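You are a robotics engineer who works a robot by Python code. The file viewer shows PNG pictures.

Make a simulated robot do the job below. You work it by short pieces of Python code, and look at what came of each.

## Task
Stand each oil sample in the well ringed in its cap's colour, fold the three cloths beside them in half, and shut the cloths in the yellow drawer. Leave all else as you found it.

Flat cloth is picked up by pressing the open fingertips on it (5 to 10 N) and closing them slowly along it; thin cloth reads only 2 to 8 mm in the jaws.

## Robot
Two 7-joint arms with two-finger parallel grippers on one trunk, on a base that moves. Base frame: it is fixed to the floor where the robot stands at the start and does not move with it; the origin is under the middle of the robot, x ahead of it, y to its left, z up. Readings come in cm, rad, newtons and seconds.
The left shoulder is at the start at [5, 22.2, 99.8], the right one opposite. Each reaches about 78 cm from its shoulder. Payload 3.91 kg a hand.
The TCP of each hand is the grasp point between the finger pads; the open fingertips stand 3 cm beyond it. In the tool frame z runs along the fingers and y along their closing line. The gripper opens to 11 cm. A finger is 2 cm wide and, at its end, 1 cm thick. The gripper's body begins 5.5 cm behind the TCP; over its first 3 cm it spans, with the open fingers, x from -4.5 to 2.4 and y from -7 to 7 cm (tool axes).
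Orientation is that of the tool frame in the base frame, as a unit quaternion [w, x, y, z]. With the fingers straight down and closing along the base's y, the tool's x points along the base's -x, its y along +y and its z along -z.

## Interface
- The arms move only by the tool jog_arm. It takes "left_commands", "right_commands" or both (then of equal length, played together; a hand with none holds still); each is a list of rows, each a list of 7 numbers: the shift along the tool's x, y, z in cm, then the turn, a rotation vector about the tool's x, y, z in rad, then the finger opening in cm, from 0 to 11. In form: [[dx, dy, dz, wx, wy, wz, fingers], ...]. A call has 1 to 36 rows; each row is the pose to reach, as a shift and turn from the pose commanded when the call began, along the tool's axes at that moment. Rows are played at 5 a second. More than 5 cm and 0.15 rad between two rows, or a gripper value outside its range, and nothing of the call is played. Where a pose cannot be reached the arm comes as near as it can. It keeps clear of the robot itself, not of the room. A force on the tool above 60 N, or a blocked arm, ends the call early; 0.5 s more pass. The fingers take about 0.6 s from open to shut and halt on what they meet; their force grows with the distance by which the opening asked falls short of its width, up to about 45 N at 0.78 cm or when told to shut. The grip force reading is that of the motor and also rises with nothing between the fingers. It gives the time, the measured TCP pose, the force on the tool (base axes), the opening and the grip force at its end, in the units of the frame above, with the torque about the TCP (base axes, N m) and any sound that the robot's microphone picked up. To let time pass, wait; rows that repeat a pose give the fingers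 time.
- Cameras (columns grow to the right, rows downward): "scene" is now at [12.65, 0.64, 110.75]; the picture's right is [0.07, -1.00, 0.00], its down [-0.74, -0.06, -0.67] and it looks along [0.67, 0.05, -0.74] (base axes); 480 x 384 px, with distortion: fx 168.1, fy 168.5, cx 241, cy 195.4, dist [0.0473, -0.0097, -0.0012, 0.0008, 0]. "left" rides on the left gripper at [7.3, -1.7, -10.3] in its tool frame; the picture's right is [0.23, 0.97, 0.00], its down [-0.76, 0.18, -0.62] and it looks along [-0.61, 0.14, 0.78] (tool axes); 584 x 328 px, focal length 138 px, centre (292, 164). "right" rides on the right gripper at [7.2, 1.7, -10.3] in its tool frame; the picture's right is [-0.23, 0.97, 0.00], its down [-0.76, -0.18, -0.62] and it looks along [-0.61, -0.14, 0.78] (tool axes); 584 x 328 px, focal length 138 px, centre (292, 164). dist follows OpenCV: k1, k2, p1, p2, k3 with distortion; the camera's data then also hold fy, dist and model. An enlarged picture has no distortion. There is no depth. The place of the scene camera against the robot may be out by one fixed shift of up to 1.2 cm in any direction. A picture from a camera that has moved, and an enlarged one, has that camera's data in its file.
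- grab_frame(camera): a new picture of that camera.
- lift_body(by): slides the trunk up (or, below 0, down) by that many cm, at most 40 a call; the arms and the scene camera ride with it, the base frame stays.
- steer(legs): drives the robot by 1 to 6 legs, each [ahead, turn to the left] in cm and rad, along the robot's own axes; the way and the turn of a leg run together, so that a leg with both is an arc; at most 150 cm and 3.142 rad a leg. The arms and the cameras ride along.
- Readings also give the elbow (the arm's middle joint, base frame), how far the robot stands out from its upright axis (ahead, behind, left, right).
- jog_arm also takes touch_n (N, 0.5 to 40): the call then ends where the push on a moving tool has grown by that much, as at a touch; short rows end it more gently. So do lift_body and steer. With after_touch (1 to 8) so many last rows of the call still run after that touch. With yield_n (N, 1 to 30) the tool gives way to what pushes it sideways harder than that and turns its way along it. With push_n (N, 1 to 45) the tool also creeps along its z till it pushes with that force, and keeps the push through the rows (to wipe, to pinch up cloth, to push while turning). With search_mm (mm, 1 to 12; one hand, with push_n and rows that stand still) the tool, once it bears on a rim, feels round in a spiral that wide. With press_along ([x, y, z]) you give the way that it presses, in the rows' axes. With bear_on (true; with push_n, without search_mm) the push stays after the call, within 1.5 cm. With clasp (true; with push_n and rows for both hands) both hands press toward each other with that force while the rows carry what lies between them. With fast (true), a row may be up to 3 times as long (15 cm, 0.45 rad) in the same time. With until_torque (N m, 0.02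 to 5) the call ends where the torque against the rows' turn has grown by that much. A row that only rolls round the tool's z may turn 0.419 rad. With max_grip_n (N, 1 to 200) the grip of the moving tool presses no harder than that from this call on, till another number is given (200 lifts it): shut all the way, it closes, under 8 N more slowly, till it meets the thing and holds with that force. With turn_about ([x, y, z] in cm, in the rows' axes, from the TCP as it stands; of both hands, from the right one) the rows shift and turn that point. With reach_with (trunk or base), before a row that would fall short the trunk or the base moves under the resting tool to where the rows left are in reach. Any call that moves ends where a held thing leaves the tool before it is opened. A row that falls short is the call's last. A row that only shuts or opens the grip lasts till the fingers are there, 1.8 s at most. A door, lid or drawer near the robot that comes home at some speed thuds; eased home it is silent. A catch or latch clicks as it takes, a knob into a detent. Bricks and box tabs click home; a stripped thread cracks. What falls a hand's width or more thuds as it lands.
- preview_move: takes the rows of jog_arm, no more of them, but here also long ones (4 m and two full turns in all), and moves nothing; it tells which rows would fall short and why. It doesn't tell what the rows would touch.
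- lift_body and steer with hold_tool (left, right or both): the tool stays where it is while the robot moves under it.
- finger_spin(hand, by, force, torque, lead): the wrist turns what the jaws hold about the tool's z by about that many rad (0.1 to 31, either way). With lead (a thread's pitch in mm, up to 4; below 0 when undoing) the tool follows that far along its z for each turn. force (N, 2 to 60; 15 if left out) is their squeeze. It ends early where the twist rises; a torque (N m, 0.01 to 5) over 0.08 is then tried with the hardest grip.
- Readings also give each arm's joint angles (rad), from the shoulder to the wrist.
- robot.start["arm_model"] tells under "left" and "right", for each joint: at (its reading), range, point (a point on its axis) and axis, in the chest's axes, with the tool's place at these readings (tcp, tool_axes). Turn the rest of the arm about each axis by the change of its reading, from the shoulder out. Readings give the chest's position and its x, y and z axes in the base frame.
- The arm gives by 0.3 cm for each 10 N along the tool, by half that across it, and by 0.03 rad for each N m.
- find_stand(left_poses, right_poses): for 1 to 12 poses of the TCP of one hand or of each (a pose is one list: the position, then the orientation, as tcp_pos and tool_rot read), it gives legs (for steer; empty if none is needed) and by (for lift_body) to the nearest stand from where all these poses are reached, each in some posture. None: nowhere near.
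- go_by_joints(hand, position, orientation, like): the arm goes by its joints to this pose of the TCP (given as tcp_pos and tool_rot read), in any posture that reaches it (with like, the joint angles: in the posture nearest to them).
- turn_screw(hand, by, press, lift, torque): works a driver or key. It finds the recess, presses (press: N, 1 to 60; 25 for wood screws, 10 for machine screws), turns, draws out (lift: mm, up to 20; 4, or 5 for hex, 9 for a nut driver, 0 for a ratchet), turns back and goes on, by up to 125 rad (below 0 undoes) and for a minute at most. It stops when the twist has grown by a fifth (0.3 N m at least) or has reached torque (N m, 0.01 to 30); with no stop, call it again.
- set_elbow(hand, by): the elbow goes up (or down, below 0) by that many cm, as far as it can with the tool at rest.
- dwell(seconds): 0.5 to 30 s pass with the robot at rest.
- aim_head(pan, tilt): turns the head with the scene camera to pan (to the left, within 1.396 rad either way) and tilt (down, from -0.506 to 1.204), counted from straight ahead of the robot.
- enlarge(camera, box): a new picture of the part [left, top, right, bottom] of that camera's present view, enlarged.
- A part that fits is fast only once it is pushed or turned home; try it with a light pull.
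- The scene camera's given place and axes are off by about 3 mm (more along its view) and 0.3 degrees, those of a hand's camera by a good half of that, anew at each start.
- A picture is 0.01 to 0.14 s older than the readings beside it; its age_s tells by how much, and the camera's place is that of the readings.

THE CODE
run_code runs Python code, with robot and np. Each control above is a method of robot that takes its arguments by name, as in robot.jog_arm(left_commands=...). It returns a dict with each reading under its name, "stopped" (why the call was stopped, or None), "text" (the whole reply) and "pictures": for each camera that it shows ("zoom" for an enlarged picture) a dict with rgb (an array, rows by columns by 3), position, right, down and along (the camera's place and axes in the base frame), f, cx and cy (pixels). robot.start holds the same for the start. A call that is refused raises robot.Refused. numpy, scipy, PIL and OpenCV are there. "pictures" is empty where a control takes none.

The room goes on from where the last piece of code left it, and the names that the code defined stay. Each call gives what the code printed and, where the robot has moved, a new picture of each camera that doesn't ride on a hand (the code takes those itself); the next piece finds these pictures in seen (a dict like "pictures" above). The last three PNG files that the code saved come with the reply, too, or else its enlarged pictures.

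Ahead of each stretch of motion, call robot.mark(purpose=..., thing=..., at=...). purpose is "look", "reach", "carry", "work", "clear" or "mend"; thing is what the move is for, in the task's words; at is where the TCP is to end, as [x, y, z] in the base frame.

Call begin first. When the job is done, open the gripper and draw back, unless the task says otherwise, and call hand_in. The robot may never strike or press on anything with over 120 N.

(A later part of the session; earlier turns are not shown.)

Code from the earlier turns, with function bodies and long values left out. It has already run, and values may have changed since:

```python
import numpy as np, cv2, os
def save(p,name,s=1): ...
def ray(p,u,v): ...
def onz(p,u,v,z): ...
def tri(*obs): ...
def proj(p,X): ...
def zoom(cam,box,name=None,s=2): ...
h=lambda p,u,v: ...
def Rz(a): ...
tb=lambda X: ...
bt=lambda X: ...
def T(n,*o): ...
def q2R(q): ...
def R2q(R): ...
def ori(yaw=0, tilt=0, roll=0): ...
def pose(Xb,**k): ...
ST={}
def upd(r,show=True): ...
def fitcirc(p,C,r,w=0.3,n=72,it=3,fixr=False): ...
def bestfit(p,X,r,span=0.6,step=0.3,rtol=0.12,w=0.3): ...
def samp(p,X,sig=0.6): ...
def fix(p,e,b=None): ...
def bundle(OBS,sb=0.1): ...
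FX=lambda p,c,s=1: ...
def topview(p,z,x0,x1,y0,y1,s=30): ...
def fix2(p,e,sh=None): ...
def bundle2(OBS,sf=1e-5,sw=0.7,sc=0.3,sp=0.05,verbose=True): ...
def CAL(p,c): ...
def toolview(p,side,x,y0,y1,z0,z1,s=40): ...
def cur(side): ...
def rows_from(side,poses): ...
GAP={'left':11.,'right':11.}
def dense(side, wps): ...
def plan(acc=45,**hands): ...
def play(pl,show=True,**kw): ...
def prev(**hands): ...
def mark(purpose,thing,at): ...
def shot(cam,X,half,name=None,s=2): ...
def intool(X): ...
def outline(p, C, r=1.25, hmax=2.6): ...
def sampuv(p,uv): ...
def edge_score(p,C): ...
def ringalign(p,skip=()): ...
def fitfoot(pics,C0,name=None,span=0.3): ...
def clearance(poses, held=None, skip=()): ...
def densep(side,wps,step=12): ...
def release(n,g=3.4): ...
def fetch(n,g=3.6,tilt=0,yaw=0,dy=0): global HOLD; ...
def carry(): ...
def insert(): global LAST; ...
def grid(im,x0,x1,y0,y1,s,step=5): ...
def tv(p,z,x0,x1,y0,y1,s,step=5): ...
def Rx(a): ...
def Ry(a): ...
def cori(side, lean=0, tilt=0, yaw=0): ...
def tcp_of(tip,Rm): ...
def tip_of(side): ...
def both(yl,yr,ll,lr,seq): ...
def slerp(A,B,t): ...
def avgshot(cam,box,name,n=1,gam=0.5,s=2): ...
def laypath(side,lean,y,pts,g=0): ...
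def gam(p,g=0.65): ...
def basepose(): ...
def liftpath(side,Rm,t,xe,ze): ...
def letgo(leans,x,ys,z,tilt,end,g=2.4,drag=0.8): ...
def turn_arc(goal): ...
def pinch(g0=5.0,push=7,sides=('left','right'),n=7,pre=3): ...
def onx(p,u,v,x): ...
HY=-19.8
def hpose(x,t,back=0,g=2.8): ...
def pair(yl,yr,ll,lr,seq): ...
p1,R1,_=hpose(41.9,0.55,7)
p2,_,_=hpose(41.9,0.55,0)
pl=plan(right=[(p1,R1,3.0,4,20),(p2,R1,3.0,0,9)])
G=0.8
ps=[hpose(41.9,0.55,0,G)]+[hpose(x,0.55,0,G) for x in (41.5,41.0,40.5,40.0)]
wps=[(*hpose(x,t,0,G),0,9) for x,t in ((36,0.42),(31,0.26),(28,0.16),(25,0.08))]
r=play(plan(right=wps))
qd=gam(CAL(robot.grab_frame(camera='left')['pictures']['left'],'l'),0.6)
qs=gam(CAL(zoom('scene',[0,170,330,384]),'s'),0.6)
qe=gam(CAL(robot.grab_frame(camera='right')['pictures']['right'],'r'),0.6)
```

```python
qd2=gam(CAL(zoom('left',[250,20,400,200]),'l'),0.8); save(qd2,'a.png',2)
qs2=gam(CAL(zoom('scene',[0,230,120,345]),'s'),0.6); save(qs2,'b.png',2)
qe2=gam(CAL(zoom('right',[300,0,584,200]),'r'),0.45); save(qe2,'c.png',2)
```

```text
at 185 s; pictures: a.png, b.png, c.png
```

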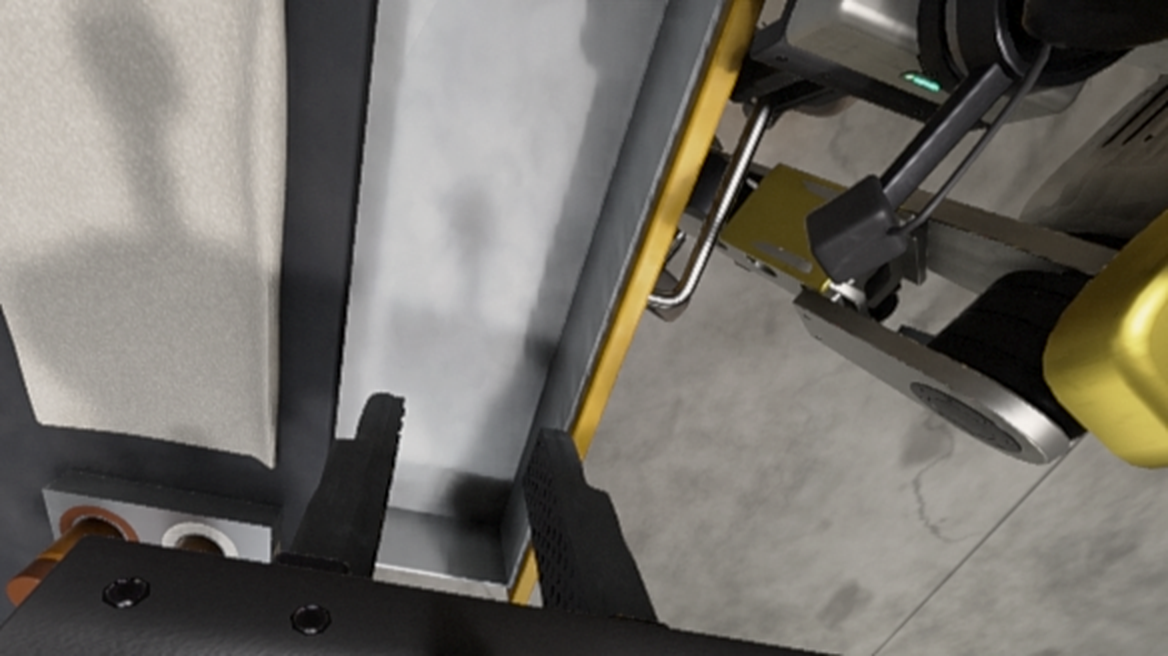

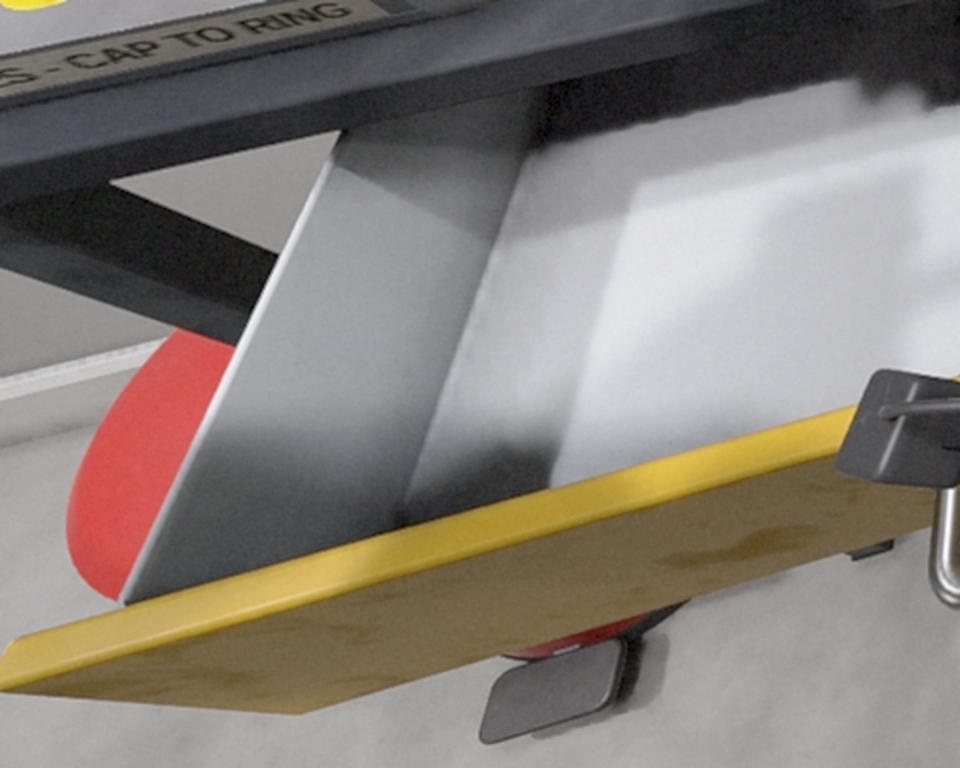

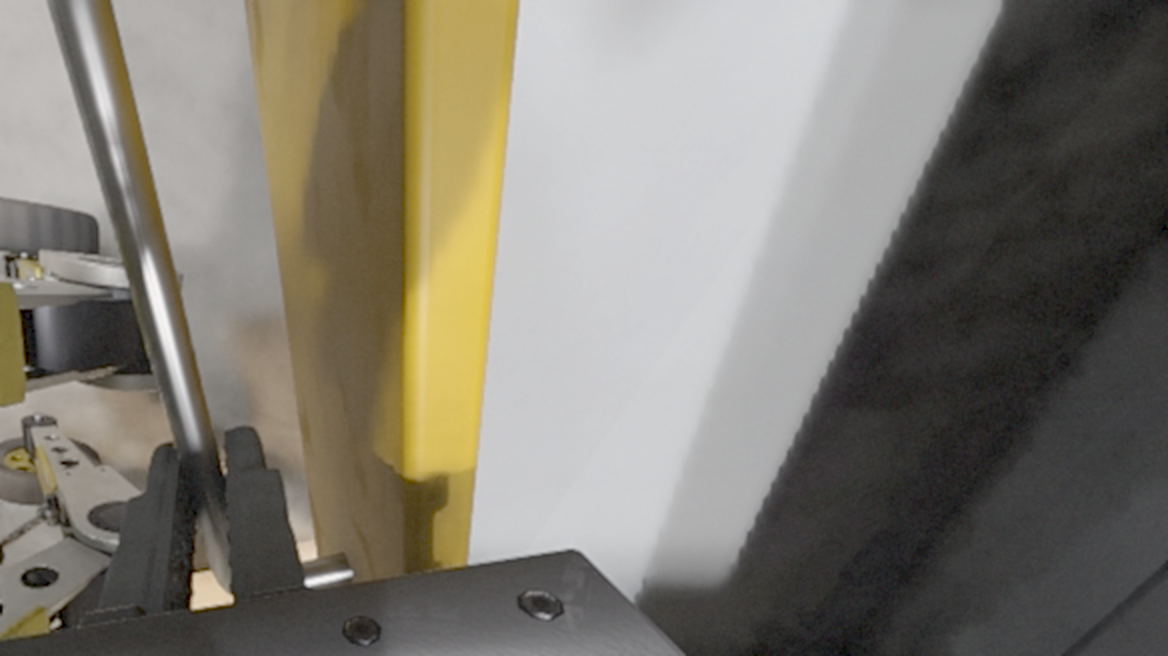

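```python
def line2(obs,ax):
    A=np.zeros((2,2));b=np.zeros(2)
    for p,u,v in obs:
        o,d=ray(p,u,v);o=tb(o)[ax];d=tb(d)[ax];d=d/np.linalg.norm(d);M=np.eye(2)-np.outer(d,d);A+=M;b+=M@o
    return np.linalg.solve(A,b)
print('panel top inner x,z',line2([h(qd2,655,205),h(qe2,494,280),h(qs2,550,488)],[0,2]))
print('panel top outer x,z',line2([h(qd2,682,215),h(qe2,404,280),h(qs2,550,534)],[0,2]))
print('left wall foot y,z',line2([h(qd2,440,514),h(qs2,460,335)],[1,2]))
print('left wall top y,z',line2([h(qd2,440,573),h(qs2,232,375)],[1,2]))
for z in (71,72,73): print('front junction',tb(onz(*h(qd2,604,200),z)))
for xe,t,ln in [(22,0.05,0.1),(21,0.0,0.1),(20,-0.05,0.1),(20,0.0,0.25)]:
    HL=ln; print(xe,t,ln); prev(right=[hpose(xe,t,0,G),hpose(xe,t,3,2.6),(hpose(xe,t,3)[0]+[6,0,6],hpose(xe,t)[1],3)])
HL=0.1
```

```text
panel top inner x,z [30.38 80.64]
panel top outer x,z [28.88 80.88]
left wall foot y,z [13.64 72.19]
left wall top y,z [14.34 79.94]
front junction [ 30.7  -12.71  71.  ]
front junction [ 30.95 -12.65  72.  ]
front junction [ 31.19 -12.6   73.  ]
22 0.05 0.1
every row is in reach
21 0.0 0.1
right hand would fall short: row 1, 2 (row 1: the arm would meet the robot's body; short by 0.5 cm and 0.017 rad; another posture of the arm reaches the last pose; with reach_with the robot looks for a place from which the rows are in reach)
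20 -0.05 0.1
right hand would fall short: row 1, 2 (row 1: the arm would meet the robot's body; short by 1.4 cm and 0.035 rad; another posture of the arm reaches the last pose; with reach_with the robot looks for a place from which the rows are in reach)
20 0.0 0.25
right hand would fall short: row 1, 2 (row 1: the arm would meet the robot's body; short by 1.4 cm and 0.052 rad; another posture of the arm reaches the last pose; with reach_with the robot looks for a place from which the rows are in reach)
at 185 s; pictures: scene
```

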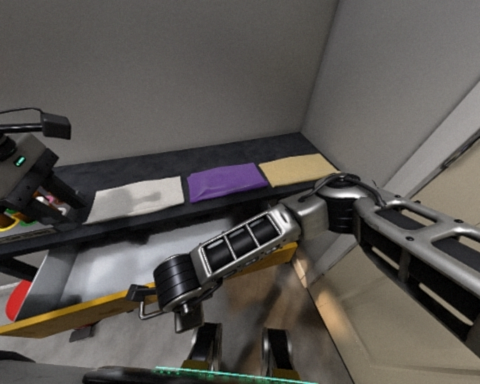

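```python
def emul(b,dz,dh):
    c=np.array([*basepose()[:2],0]); out={}
    for s,ps in b.items(): out[s]=[(Rz(-dh)@(p-c)+c+[0,0,-dz],Rz(-dh)@Rm,g) for p,Rm,g in ps]
    return out
def transfer(y0l,y0r,ll,lr,y1l,y1r,xe=30.5):
    A=both(y0l,y0r,ll,lr,[(48.7,91,0,4),(48.7,84.2,0,4),(48,94,0,0),(44,98.3,0,0)])
    B=both(y1l,y1r,ll,lr,[(43.8,98,0,0),(43.8,85.5,0,0),(37,79,0.1,0),(xe,73.6,0.15,0),(xe-1.2,76,0.1,2),(xe+3,83,0,3),(42,90,0,4)])
    return {s:[(np.array([35,-20 if s=='right' else 0,95]),A[s][0][1],4)]+A[s]+B[s] for s in A}
for dz in (-8,):
    print('== trunk',dz)
    print('tan'); prev(**emul(transfer(-51,-70,0.14,0,-21.5,-40.5),dz,0))
    for dh in (0.3,):
        print('purple',dh); prev(**emul(transfer(-24.5,-45,0.05,0.05,-21.5,-42),dz,dh))
        print('white',dh); prev(**emul(transfer(2.3,-18.4,0.03,0.1,9,-11.7),dz,dh))
```

```text
== trunk -8
tan
left hand would fall short: row 9, 10, 11 (row 9: joint 4 at its end (1 is at the shoulder); short by 3.0 cm and 0.017 rad; another posture of the arm reaches the last pose; with reach_with the robot looks for a place from which the rows are in reach)
purple 0.3
every row is in reach
white 0.3
every row is in reach
at 185 s; pictures: scene
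```

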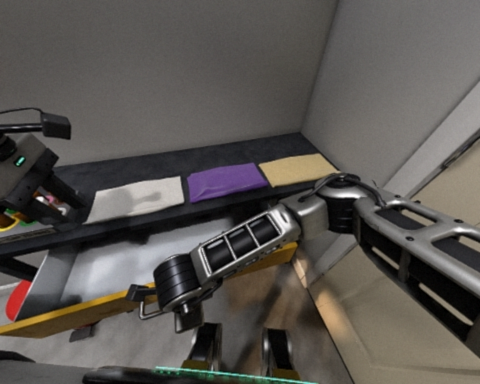

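```python
r=upd(robot.lift_body(by=-9,hold_tool='right')); print(basepose(),ST['chest position'])
for xe,t in [(20,0.05),(18.5,0.05),(17,0.05)]:
    print(xe); prev(right=[hpose(xe,t,0,G),hpose(xe,t,3,2.6),(hpose(xe,t,3)[0]+[3,0,6],hpose(xe,t)[1],3)])
qe=gam(CAL(robot.grab_frame(camera='right')['pictures']['right'],'r'),0.5); save(qe,'c.png',2)
qs=gam(CAL(zoom('scene',[0,170,330,384]),'s'),0.5); save(qs,'b.png',2)
```

```text
t 186.9 stopped: None
left bench [39.12 -4.35 91.64] F [-0.7, -0.3, 0.7] gap 3.89 grip 0.0 elbow [ 26.19  22.54 104.2 ] q [ 1.82  1.58 -1.52  2.37 -1.32  1.69 -0.4 ]
right bench [ 24.82 -19.89  77.6 ] F [11.4, 0.8, 2.2] gap 1.18 grip 21.6 elbow [ 28.03 -50.05  96.8 ] q [ 1.34 -0.15 -1.7   1.99 -1.92  1.51  0.24]
[  2.36 -24.4   -0.35] [9.83, -22.06, 103.62]
20
right hand would fall short: row 1, 2 (row 1: the arm would meet the robot's body; short by 1.8 cm and 0.017 rad; another posture of the arm reaches the last pose; with reach_with the robot looks for a place from which the rows are in reach)
18.5
right hand would fall short: row 1, 2, 3 (row 1: the arm would meet the robot's body; short by 3.3 cm and 0.017 rad; another posture of the arm reaches the last pose; with reach_with the robot looks for a place from which the rows are in reach)
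17
right hand would fall short: row 1, 2, 3 (row 1: the arm would meet the robot's body; short by 4.8 cm and 0.017 rad; another posture of the arm reaches the last pose; with reach_with the robot looks for a place from which the rows are in reach)
at 187 s; pictures: scene, c.png, b.png
```

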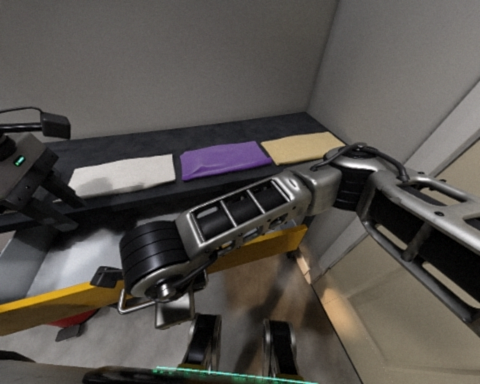

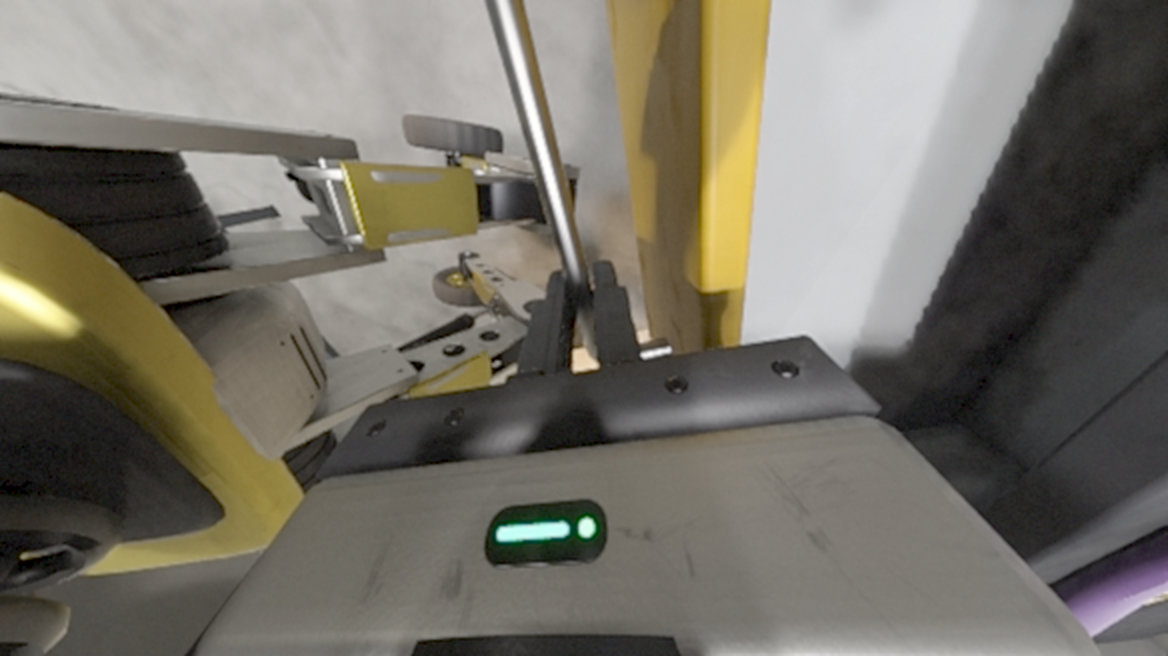

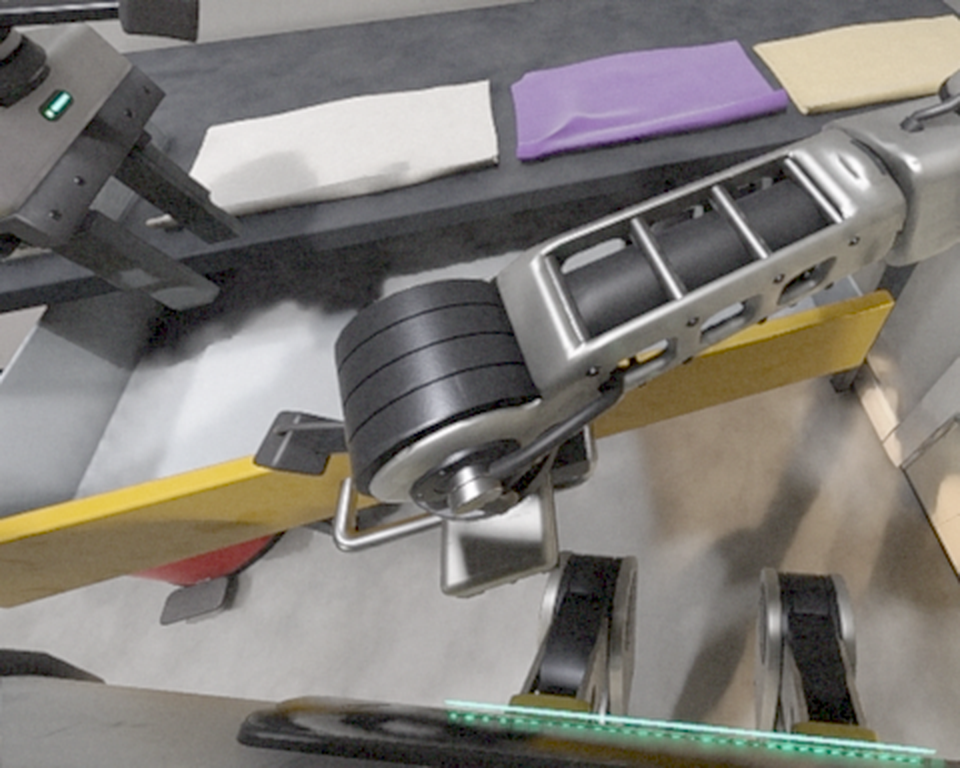

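```python
qe2=gam(CAL(zoom('right',[400,0,584,230]),'r'),0.35); save(qe2,'c.png',2)
qs2=gam(CAL(zoom('scene',[40,200,240,300]),'s'),0.35); save(qs2,'b.png',2)
im=tv(gam(CAL(robot.grab_frame(camera='right')['pictures']['right'],'r'),0.35),71.7,28,75,-55,0,18,5); save(im,'top.png')
```

```text
at 187 s; pictures: c.png, b.png, top.png
```

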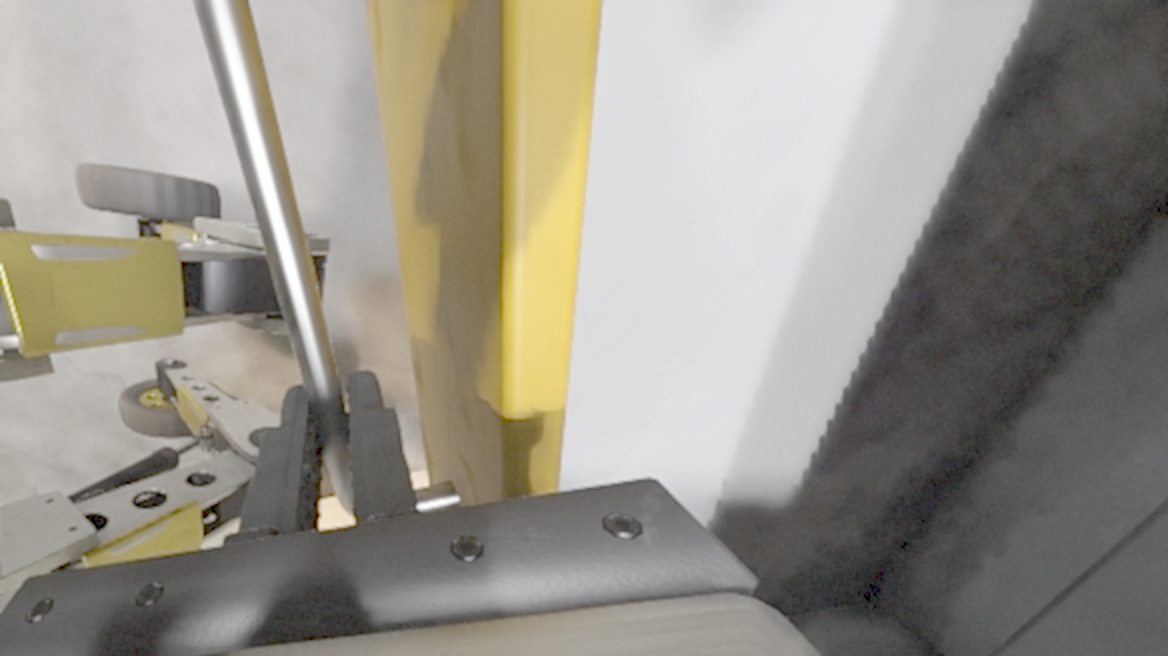

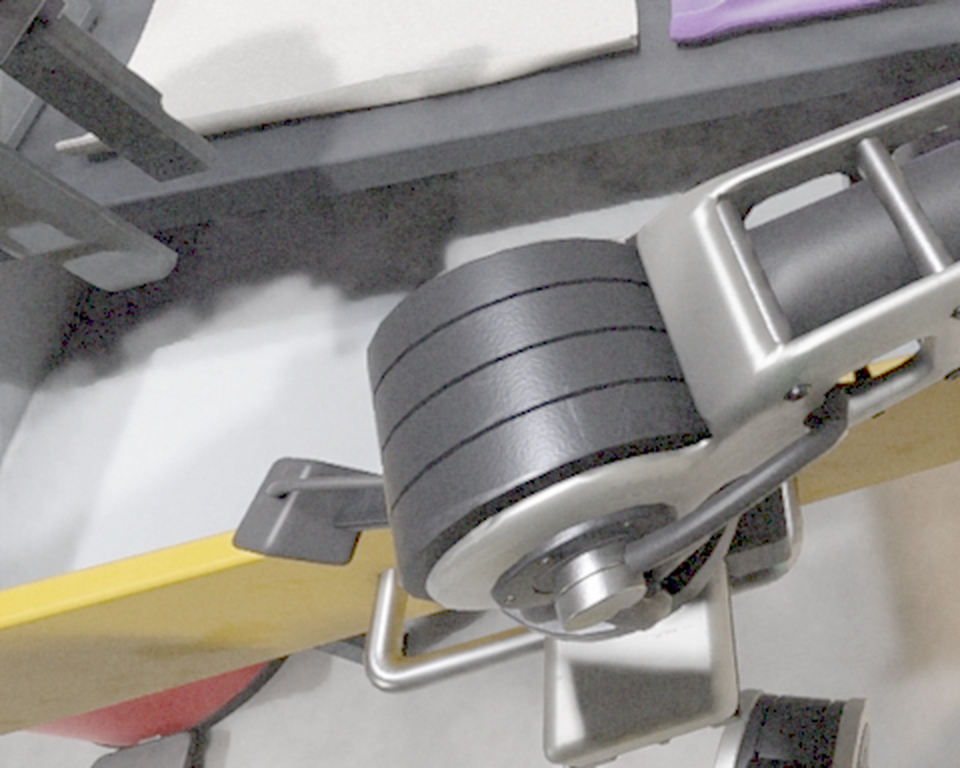

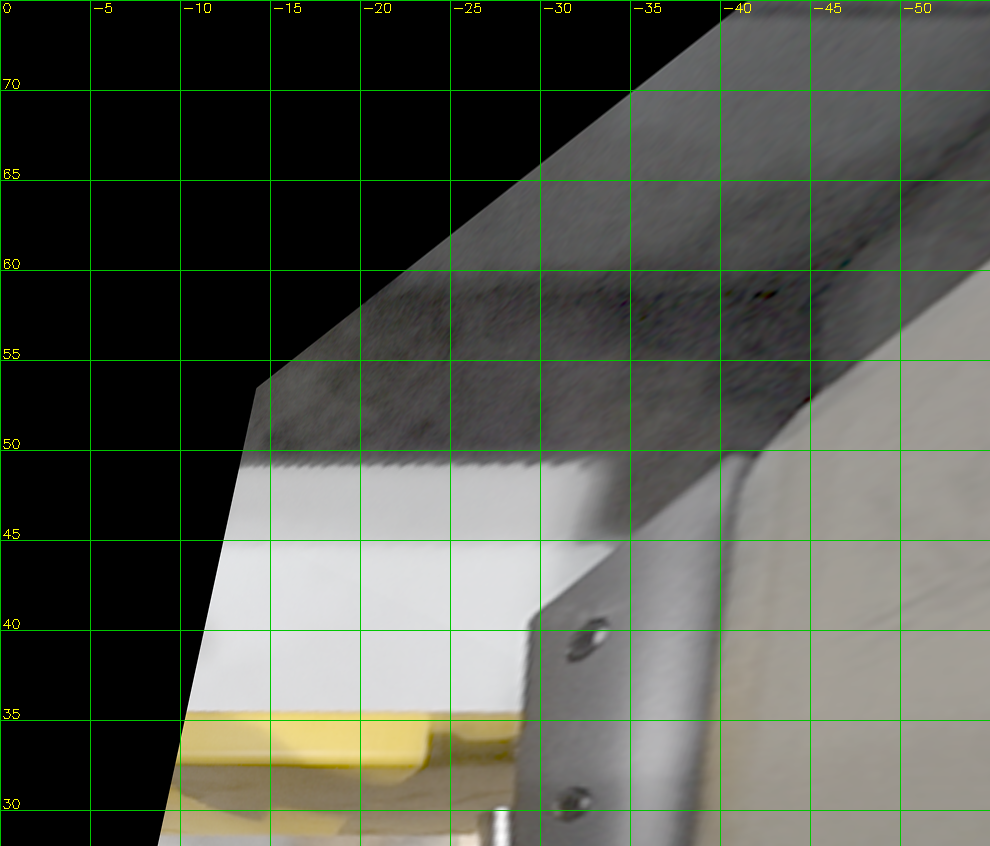

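```python
pc,Rc=cur('right'); Rv=cori('right',0.1,0.0)
wps=[(pc+[0.3,0,0.2],Rc,2.6,0,6),(tcp_of([25,-20.5,83.5],Rc),Rc,2.2,2,14),(tcp_of([33.2,-27,83.5],Rv),Rv,0.3,2,16),(tcp_of([33.0,-27,78.3],Rv),Rv,0,0,10)]
pl=plan(right=wps); r=prev(**pl)
if 'every row is in reach' in r['text']:
    mark('reach','yellow drawer',wps[-1][0]); r=play(pl)
    assert not r['stopped']
    pc=cur('right')[0]; tgt=tcp_of([24.8,-27,78.3],Rv)
    mark('work','yellow drawer',tgt)
    r=play({'right':[(pc+(tgt-pc)*k/10,Rv,0) for k in range(1,11)]},touch_n=20)
    print(tip_of('right'))
    qd=gam(CAL(robot.grab_frame(camera='left')['pictures']['left'],'l'),0.6); save(qd,'a.png',2)
    qe=gam(CAL(robot.grab_frame(camera='right')['pictures']['right'],'r'),0.6); save(qe,'c.png',2)
```

```text
every row is in reach
t 189.5 rows 11 stopped: None {"right joints allow a turn about the tool's z of": [3.316, -2.793]}
  right [ 32.4  -27.28  80.89] err [-0.6   0.02 -0.4 ] 0.018 F [0.9, 0.3, 1.1] gap 0.0 grip 34.8 elbow [ 26.43 -57.53  97.7 ]
t 192.9 rows 10 stopped: None {"right joints allow a turn about the tool's z of": [2.967, -3.142]}
  right [ 25.37 -27.26  81.1 ] err [ 0.57  0.04 -0.19] 0.008 F [9.9, 4.4, -7.0] gap 0.0 grip 34.7 elbow [ 26.17 -57.97  97.4 ]
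[ 25.39 -26.96  78.12]
at 193 s; pictures: scene, a.png, c.png
```

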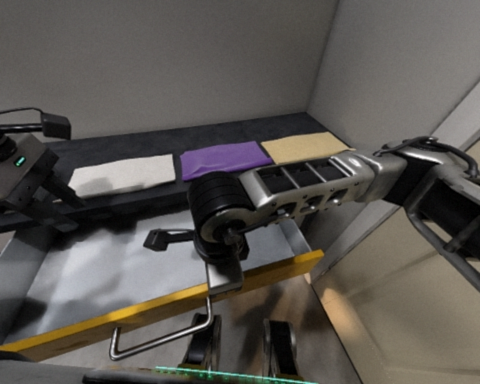

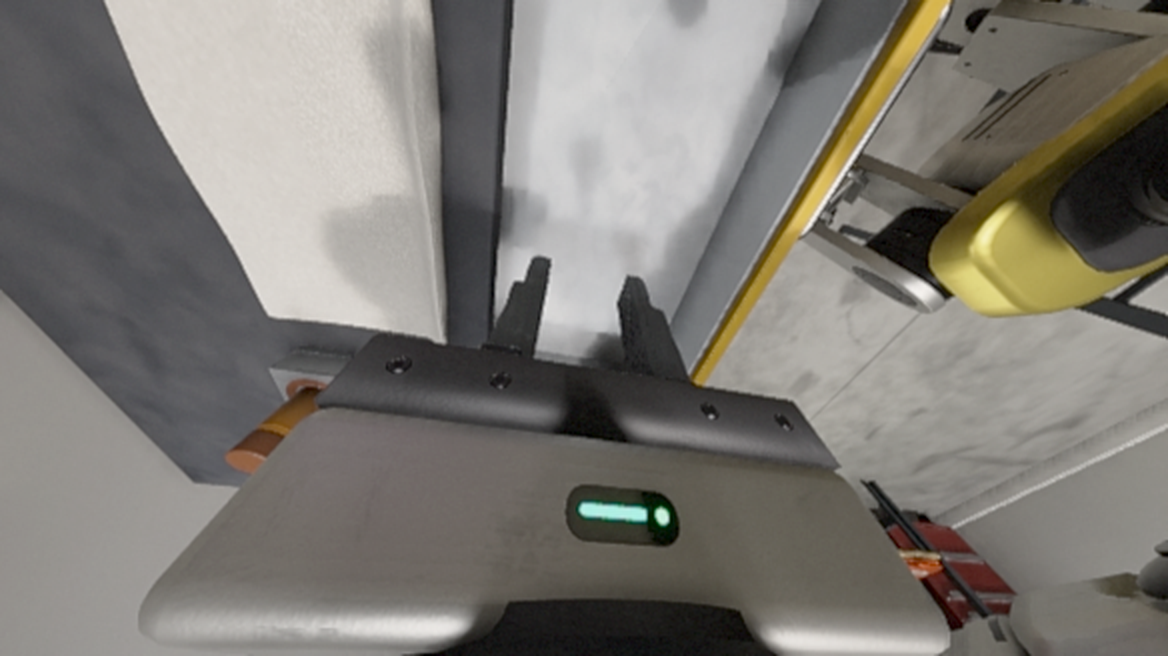

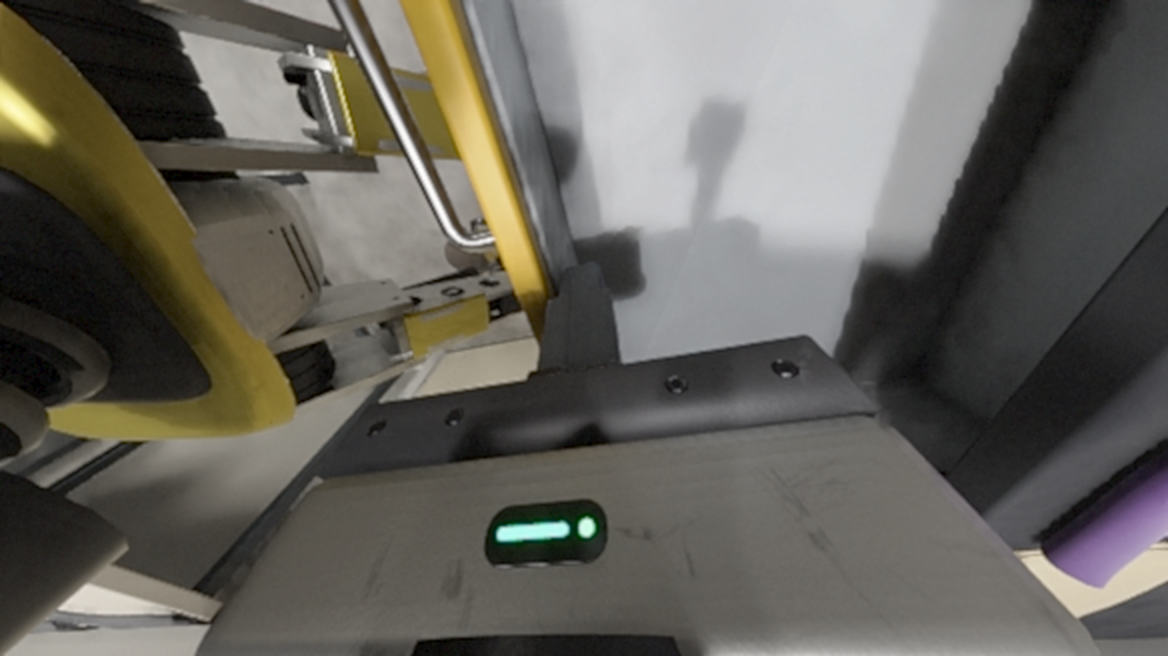

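```python
LL,LR=0.14,0.0
a=cori('left',LL,0.03); b=cori('right',LR,0.03)
TL=np.array([48.45,-51.3,84.2+0.9*np.sin(LL)]); TR=np.array([48.5,-69.9,84.2])
pL,RL=cur('left'); pR,RR=cur('right')
wl=[(pL+[2,-1,1.5],None,None,3,16),(tcp_of([45,-15,91],a),a,3.6,5,22),(tcp_of(TL+[0,0,6],a),a,3.6,3,22),(tcp_of(TL+[0,0,2.6],a),None,None,0,10)]
wr=[(tcp_of([29,-28,88],Rv),None,None,3,16),(tcp_of([45,-38,91],b),b,3.6,5,22),(tcp_of(TR+[0,0,6],b),b,3.6,3,22),(tcp_of(TR+[0,0,2.6],b),None,None,0,10)]
pl=plan(left=wl,right=wr)
r=prev(**pl)
if 'every row is in reach' in r['text']:
    mark('reach','tan cloth',tcp_of(TL,a))
    r=play(pl)
    ql=gam(shot('left',TL,6),0.6); qr=gam(shot('right',TR,6),0.6); qs=gam(shot('scene',[49,-60,86],12),0.6)
    save(ql,'a.png',2); save(qr,'b.png',2); save(qs,'c.png',2)
    print(tip_of('left'),tip_of('right'))
```

```text
every row is in reach
t 197.2 rows 19 stopped: None {"left joints allow a turn about the tool's z of": [2.793, -3.142], "right joints allow a turn about the tool's z of": [4.538, -1.396]}
  left [ 48.18 -50.94  89.92] err [-0.18 -0.06  0.03] 0.004 F [-0.3, 1.7, 1.0] gap 3.59 grip 0.0 elbow [ 39.57 -20.6  106.7 ]
  right [ 48.03 -69.85  90.09] err [-0.38  0.05  0.29] 0.013 F [-0.3, -1.1, -0.9] gap 3.64 grip 0.0 elbow [ 19.07 -68.86 105.  ]
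[ 48.28 -51.36  86.95] [ 48.09 -69.86  87.09]
at 197 s; pictures: scene, a.png, b.png, c.png
```

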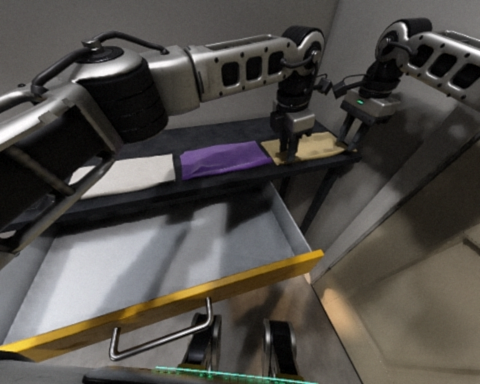

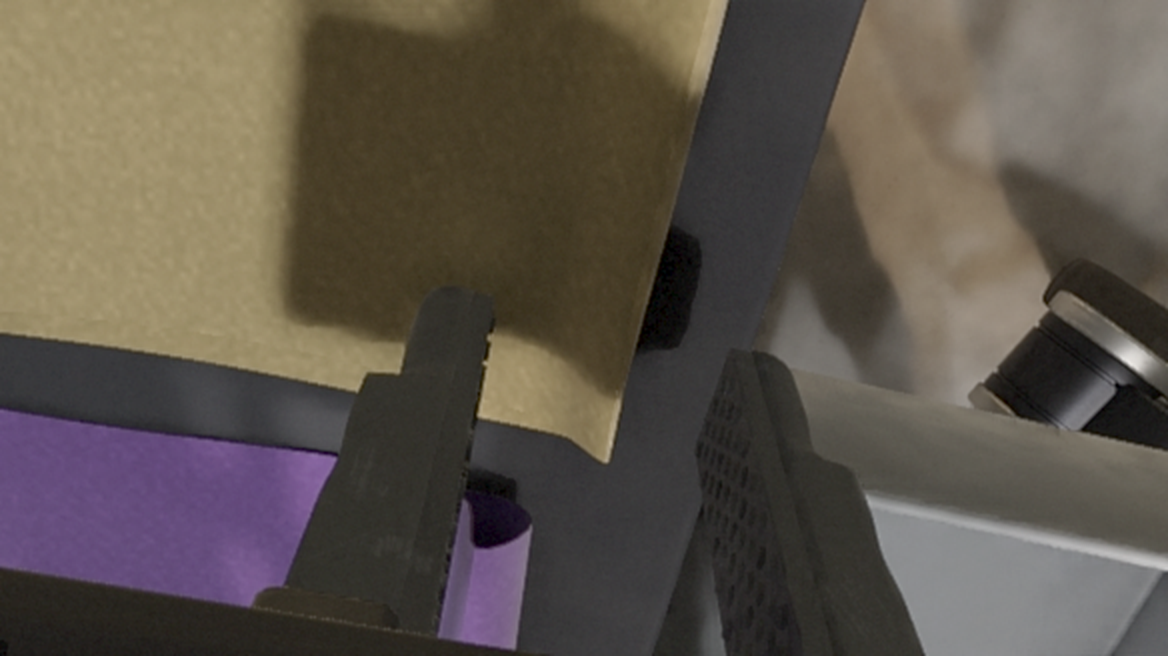

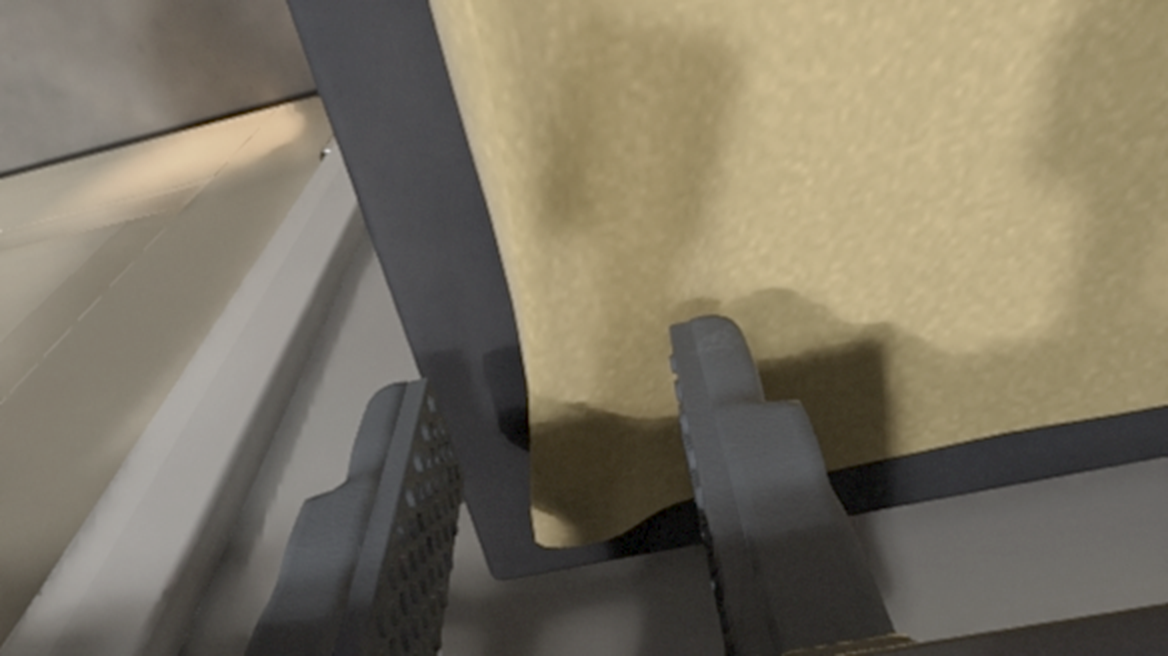

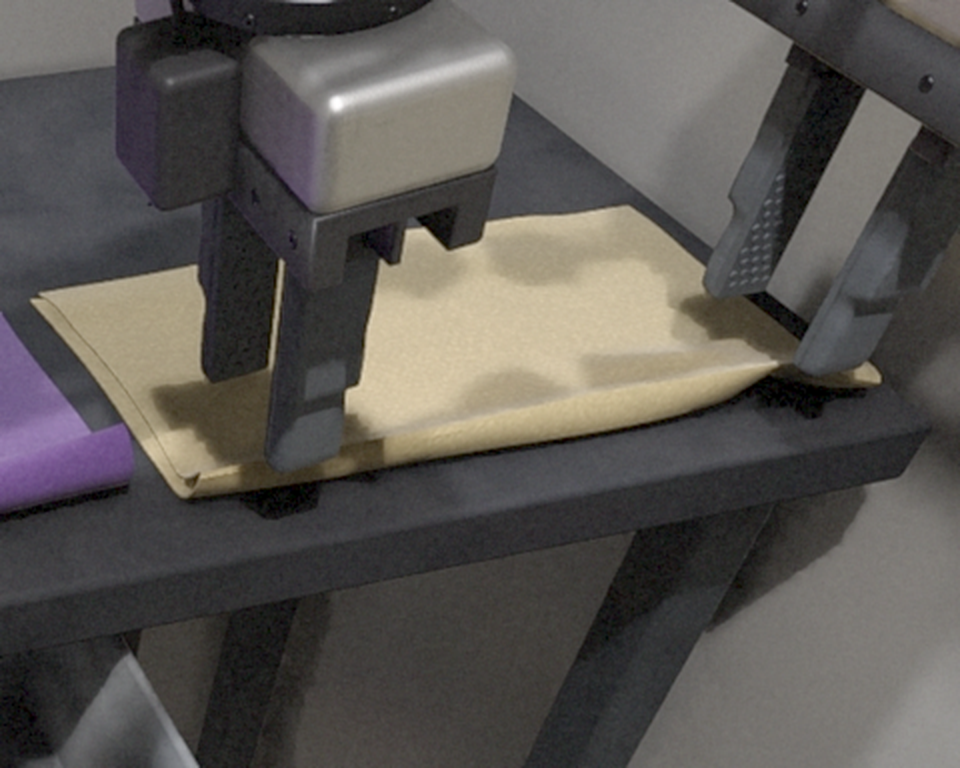

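```python
eL_=tb(onz(*h(ql,648,300),84.9)); eR_=tb(onz(*h(qr,522,350),85.3)); print(eL_,eR_)
def regrasp(name,xl,xr,yl,yr,a,b,ll,lr,g0=3.6,shift=1.0,push=5):
    TL=np.array([xl,yl,84.3+0.9*np.sin(ll)]); TR=np.array([xr,yr,84.3+0.9*np.sin(lr)])
    r=play(plan(left=[(tcp_of(TL+[0,0,0.3],a),a,g0,0,7)],right=[(tcp_of(TR+[0,0,0.3],b),b,g0,0,7)]),show=False)
    assert not r['stopped']
    mark('work',name,tcp_of(TL+[shift,0,0],a))
    gs=[g0]*3+[g0*k/6 for k in (5,4,3,2,1)]+[0,0]; pl={}
    for s in('left','right'):
        p,Rm=cur(s); pl[s]=[(p+[shift*(g0-g)/g0,0,0],Rm,g) for g in gs]
    r=play(pl,push_n=push); print(tip_of('left'),tip_of('right')); return r
assert 47<eL_[0]<48.5 and 46.8<eR_[0]<48.5
r=regrasp('tan cloth',eL_[0]+0.85,eR_[0]+0.95,-51.3,-69.9,a,b,LL,LR)
avgshot('left',[235,60,375,190],'a.png',gam=0.6); avgshot('right',[210,60,350,190],'b.png',gam=0.6); save(gam(shot('scene',[51,-60,86],12),0.6),'c.png',2)
```

```text
[ 47.51 -52.18  84.9 ] [ 47.45 -69.51  85.3 ]
t 200.4 rows 10 stopped: None {"left joints allow a turn about the tool's z of": [2.618, -3.316], "right joints allow a turn about the tool's z of": [4.538, -1.396]}
  left [ 49.08 -50.94  87.27] err [-0.19 -0.09 -0.46] 0.008 F [-4.9, -0.4, 5.1] gap 0.2 grip 44.8 elbow [ 39.28 -21.13 105.2 ]
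  right [ 49.17 -69.82  87.37] err [-0.09  0.02 -0.2 ] 0.003 F [-4.5, -2.0, 4.7] gap 0.87 grip 12.8 elbow [ 19.92 -68.21 103.7 ]
[ 49.16 -51.34  84.3 ] [ 49.27 -69.82  84.37]
at 200 s; pictures: scene, a.png, b.png, c.png
```

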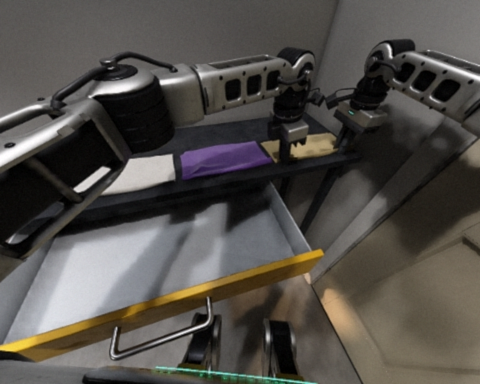

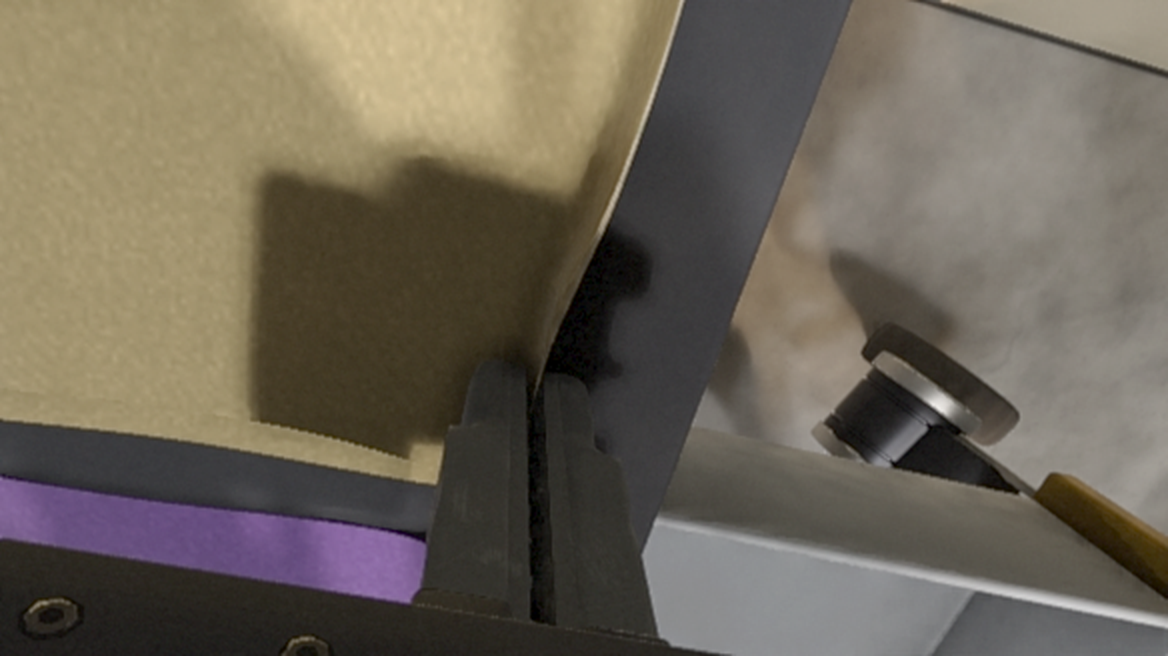

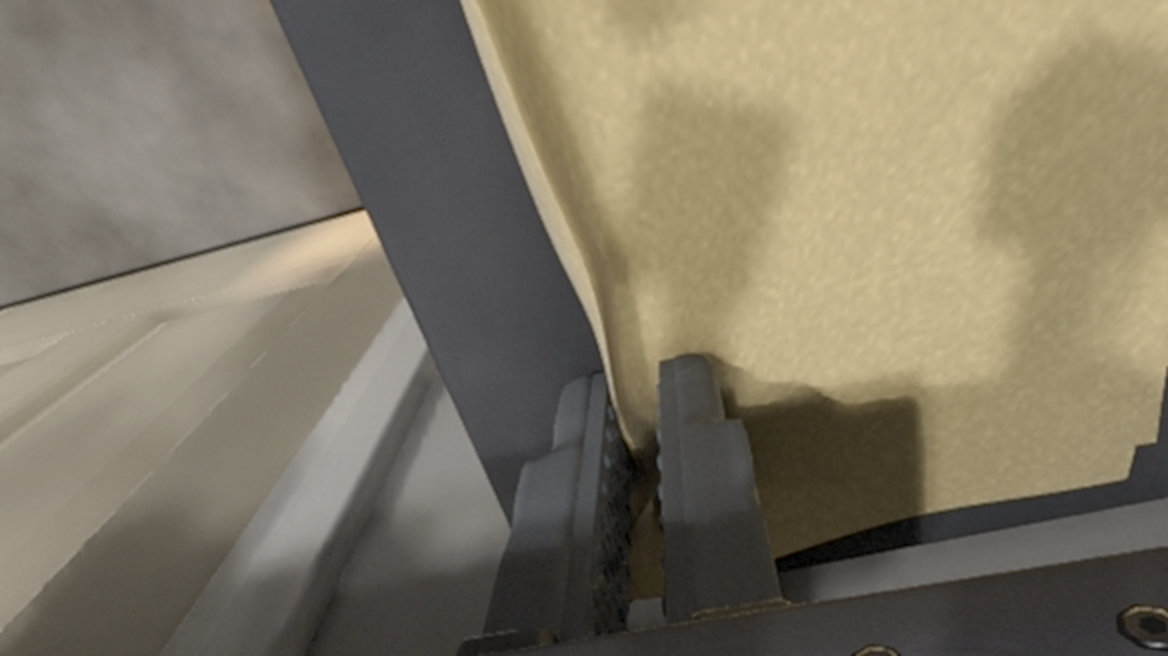

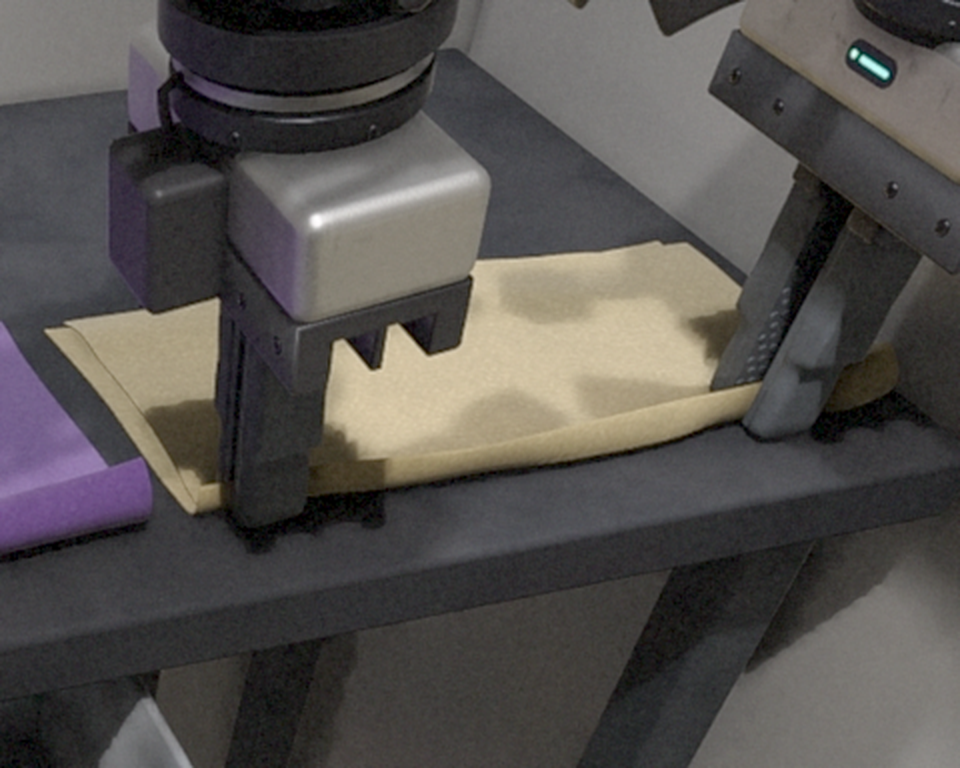

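```python
def ease_up(a,b):
    pl={}
    for s,Rm in(('left',a),('right',b)):
        p,_=cur(s); pl[s]=[(p+[-0.1,0,dz],Rm,0) for dz in (0.3,0.55,0.8,1.5,2.6)]
    return play(pl)
GAP['left']=GAP['right']=0
mark('carry','tan cloth',tcp_of([30.5,-20.8,73.5],a))
r=ease_up(a,b)
assert 0.1<r['left_finger_gap']<0.7 and 0.1<r['right_finger_gap']<0.7
tl=tip_of('left'); tr=tip_of('right'); dy=tl[1]-tr[1]
c0=np.array([*basepose()[:2],0]); DH=0.3
pre=lambda X:Rz(-DH)@(np.array(X)-c0)+c0
a2=cori('left',LL,0,yaw=-DH); b2=cori('right',LR,0,yaw=-DH)
YL=-20.8; YR=YL-dy
wl=[(tcp_of([48,tl[1],95],a),a,0,3,12),(tcp_of([44.3,tl[1]+1,98.3],a),a,0,3,12),(tcp_of(pre([43.4,YL,98]),a2),a2,0,0,15)]
wr=[(tcp_of([48,tr[1],95],b),b,0,3,12),(tcp_of([44.3,tr[1]+1,98.3],b),b,0,3,12),(tcp_of(pre([43.4,YR,98]),b2),b2,0,0,15)]
pl=plan(left=wl,right=wr); r=prev(**pl)
if 'every row is in reach' in r['text']:
    r=play(pl)
    save(gam(shot('scene',pre([43.4,-30,91]),15),0.7),'c.png',2); avgshot('left',[150,0,450,200],'a.png',gam=0.7); avgshot('right',[140,0,440,200],'b.png',gam=0.7)
```

```text
t 201.8 rows 5 stopped: None {"left joints allow a turn about the tool's z of": [2.618, -3.316], "right joints allow a turn about the tool's z of": [4.538, -1.396]}
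  left [ 49.19 -50.91  89.56] err [ 0.21  0.02 -0.31] 0.005 F [-0.4, 0.6, -1.9] gap 0.2 grip 45.9 elbow [ 39.38 -20.85 106.4 ]
  right [ 49.23 -69.81  89.71] err [ 0.16  0.01 -0.26] 0.004 F [-2.0, 0.5, -0.8] gap 0.2 grip 43.7 elbow [ 20.15 -67.86 104.9 ]
every row is in reach
t 205.2 rows 14 stopped: None {"left joints allow a turn about the tool's z of": [2.793, -3.84], "right joints allow a turn about the tool's z of": [3.84, -2.443]}
  left [ 42.71 -32.73 101.02] err [-0.04 -0.04  0.05] 0.004 F [-0.2, -0.8, 0.5] gap 0.2 grip 44.5 elbow [ 43.3   -2.85 110.7 ]
  right [ 37.19 -50.66 100.95] err [ 0.01  0.06 -0.05] 0.006 F [-1.7, 1.2, -2.0] gap 0.2 grip 43.1 elbow [ 16.19 -69.25 113.2 ]
at 205 s; pictures: scene, c.png, a.png, b.png
```

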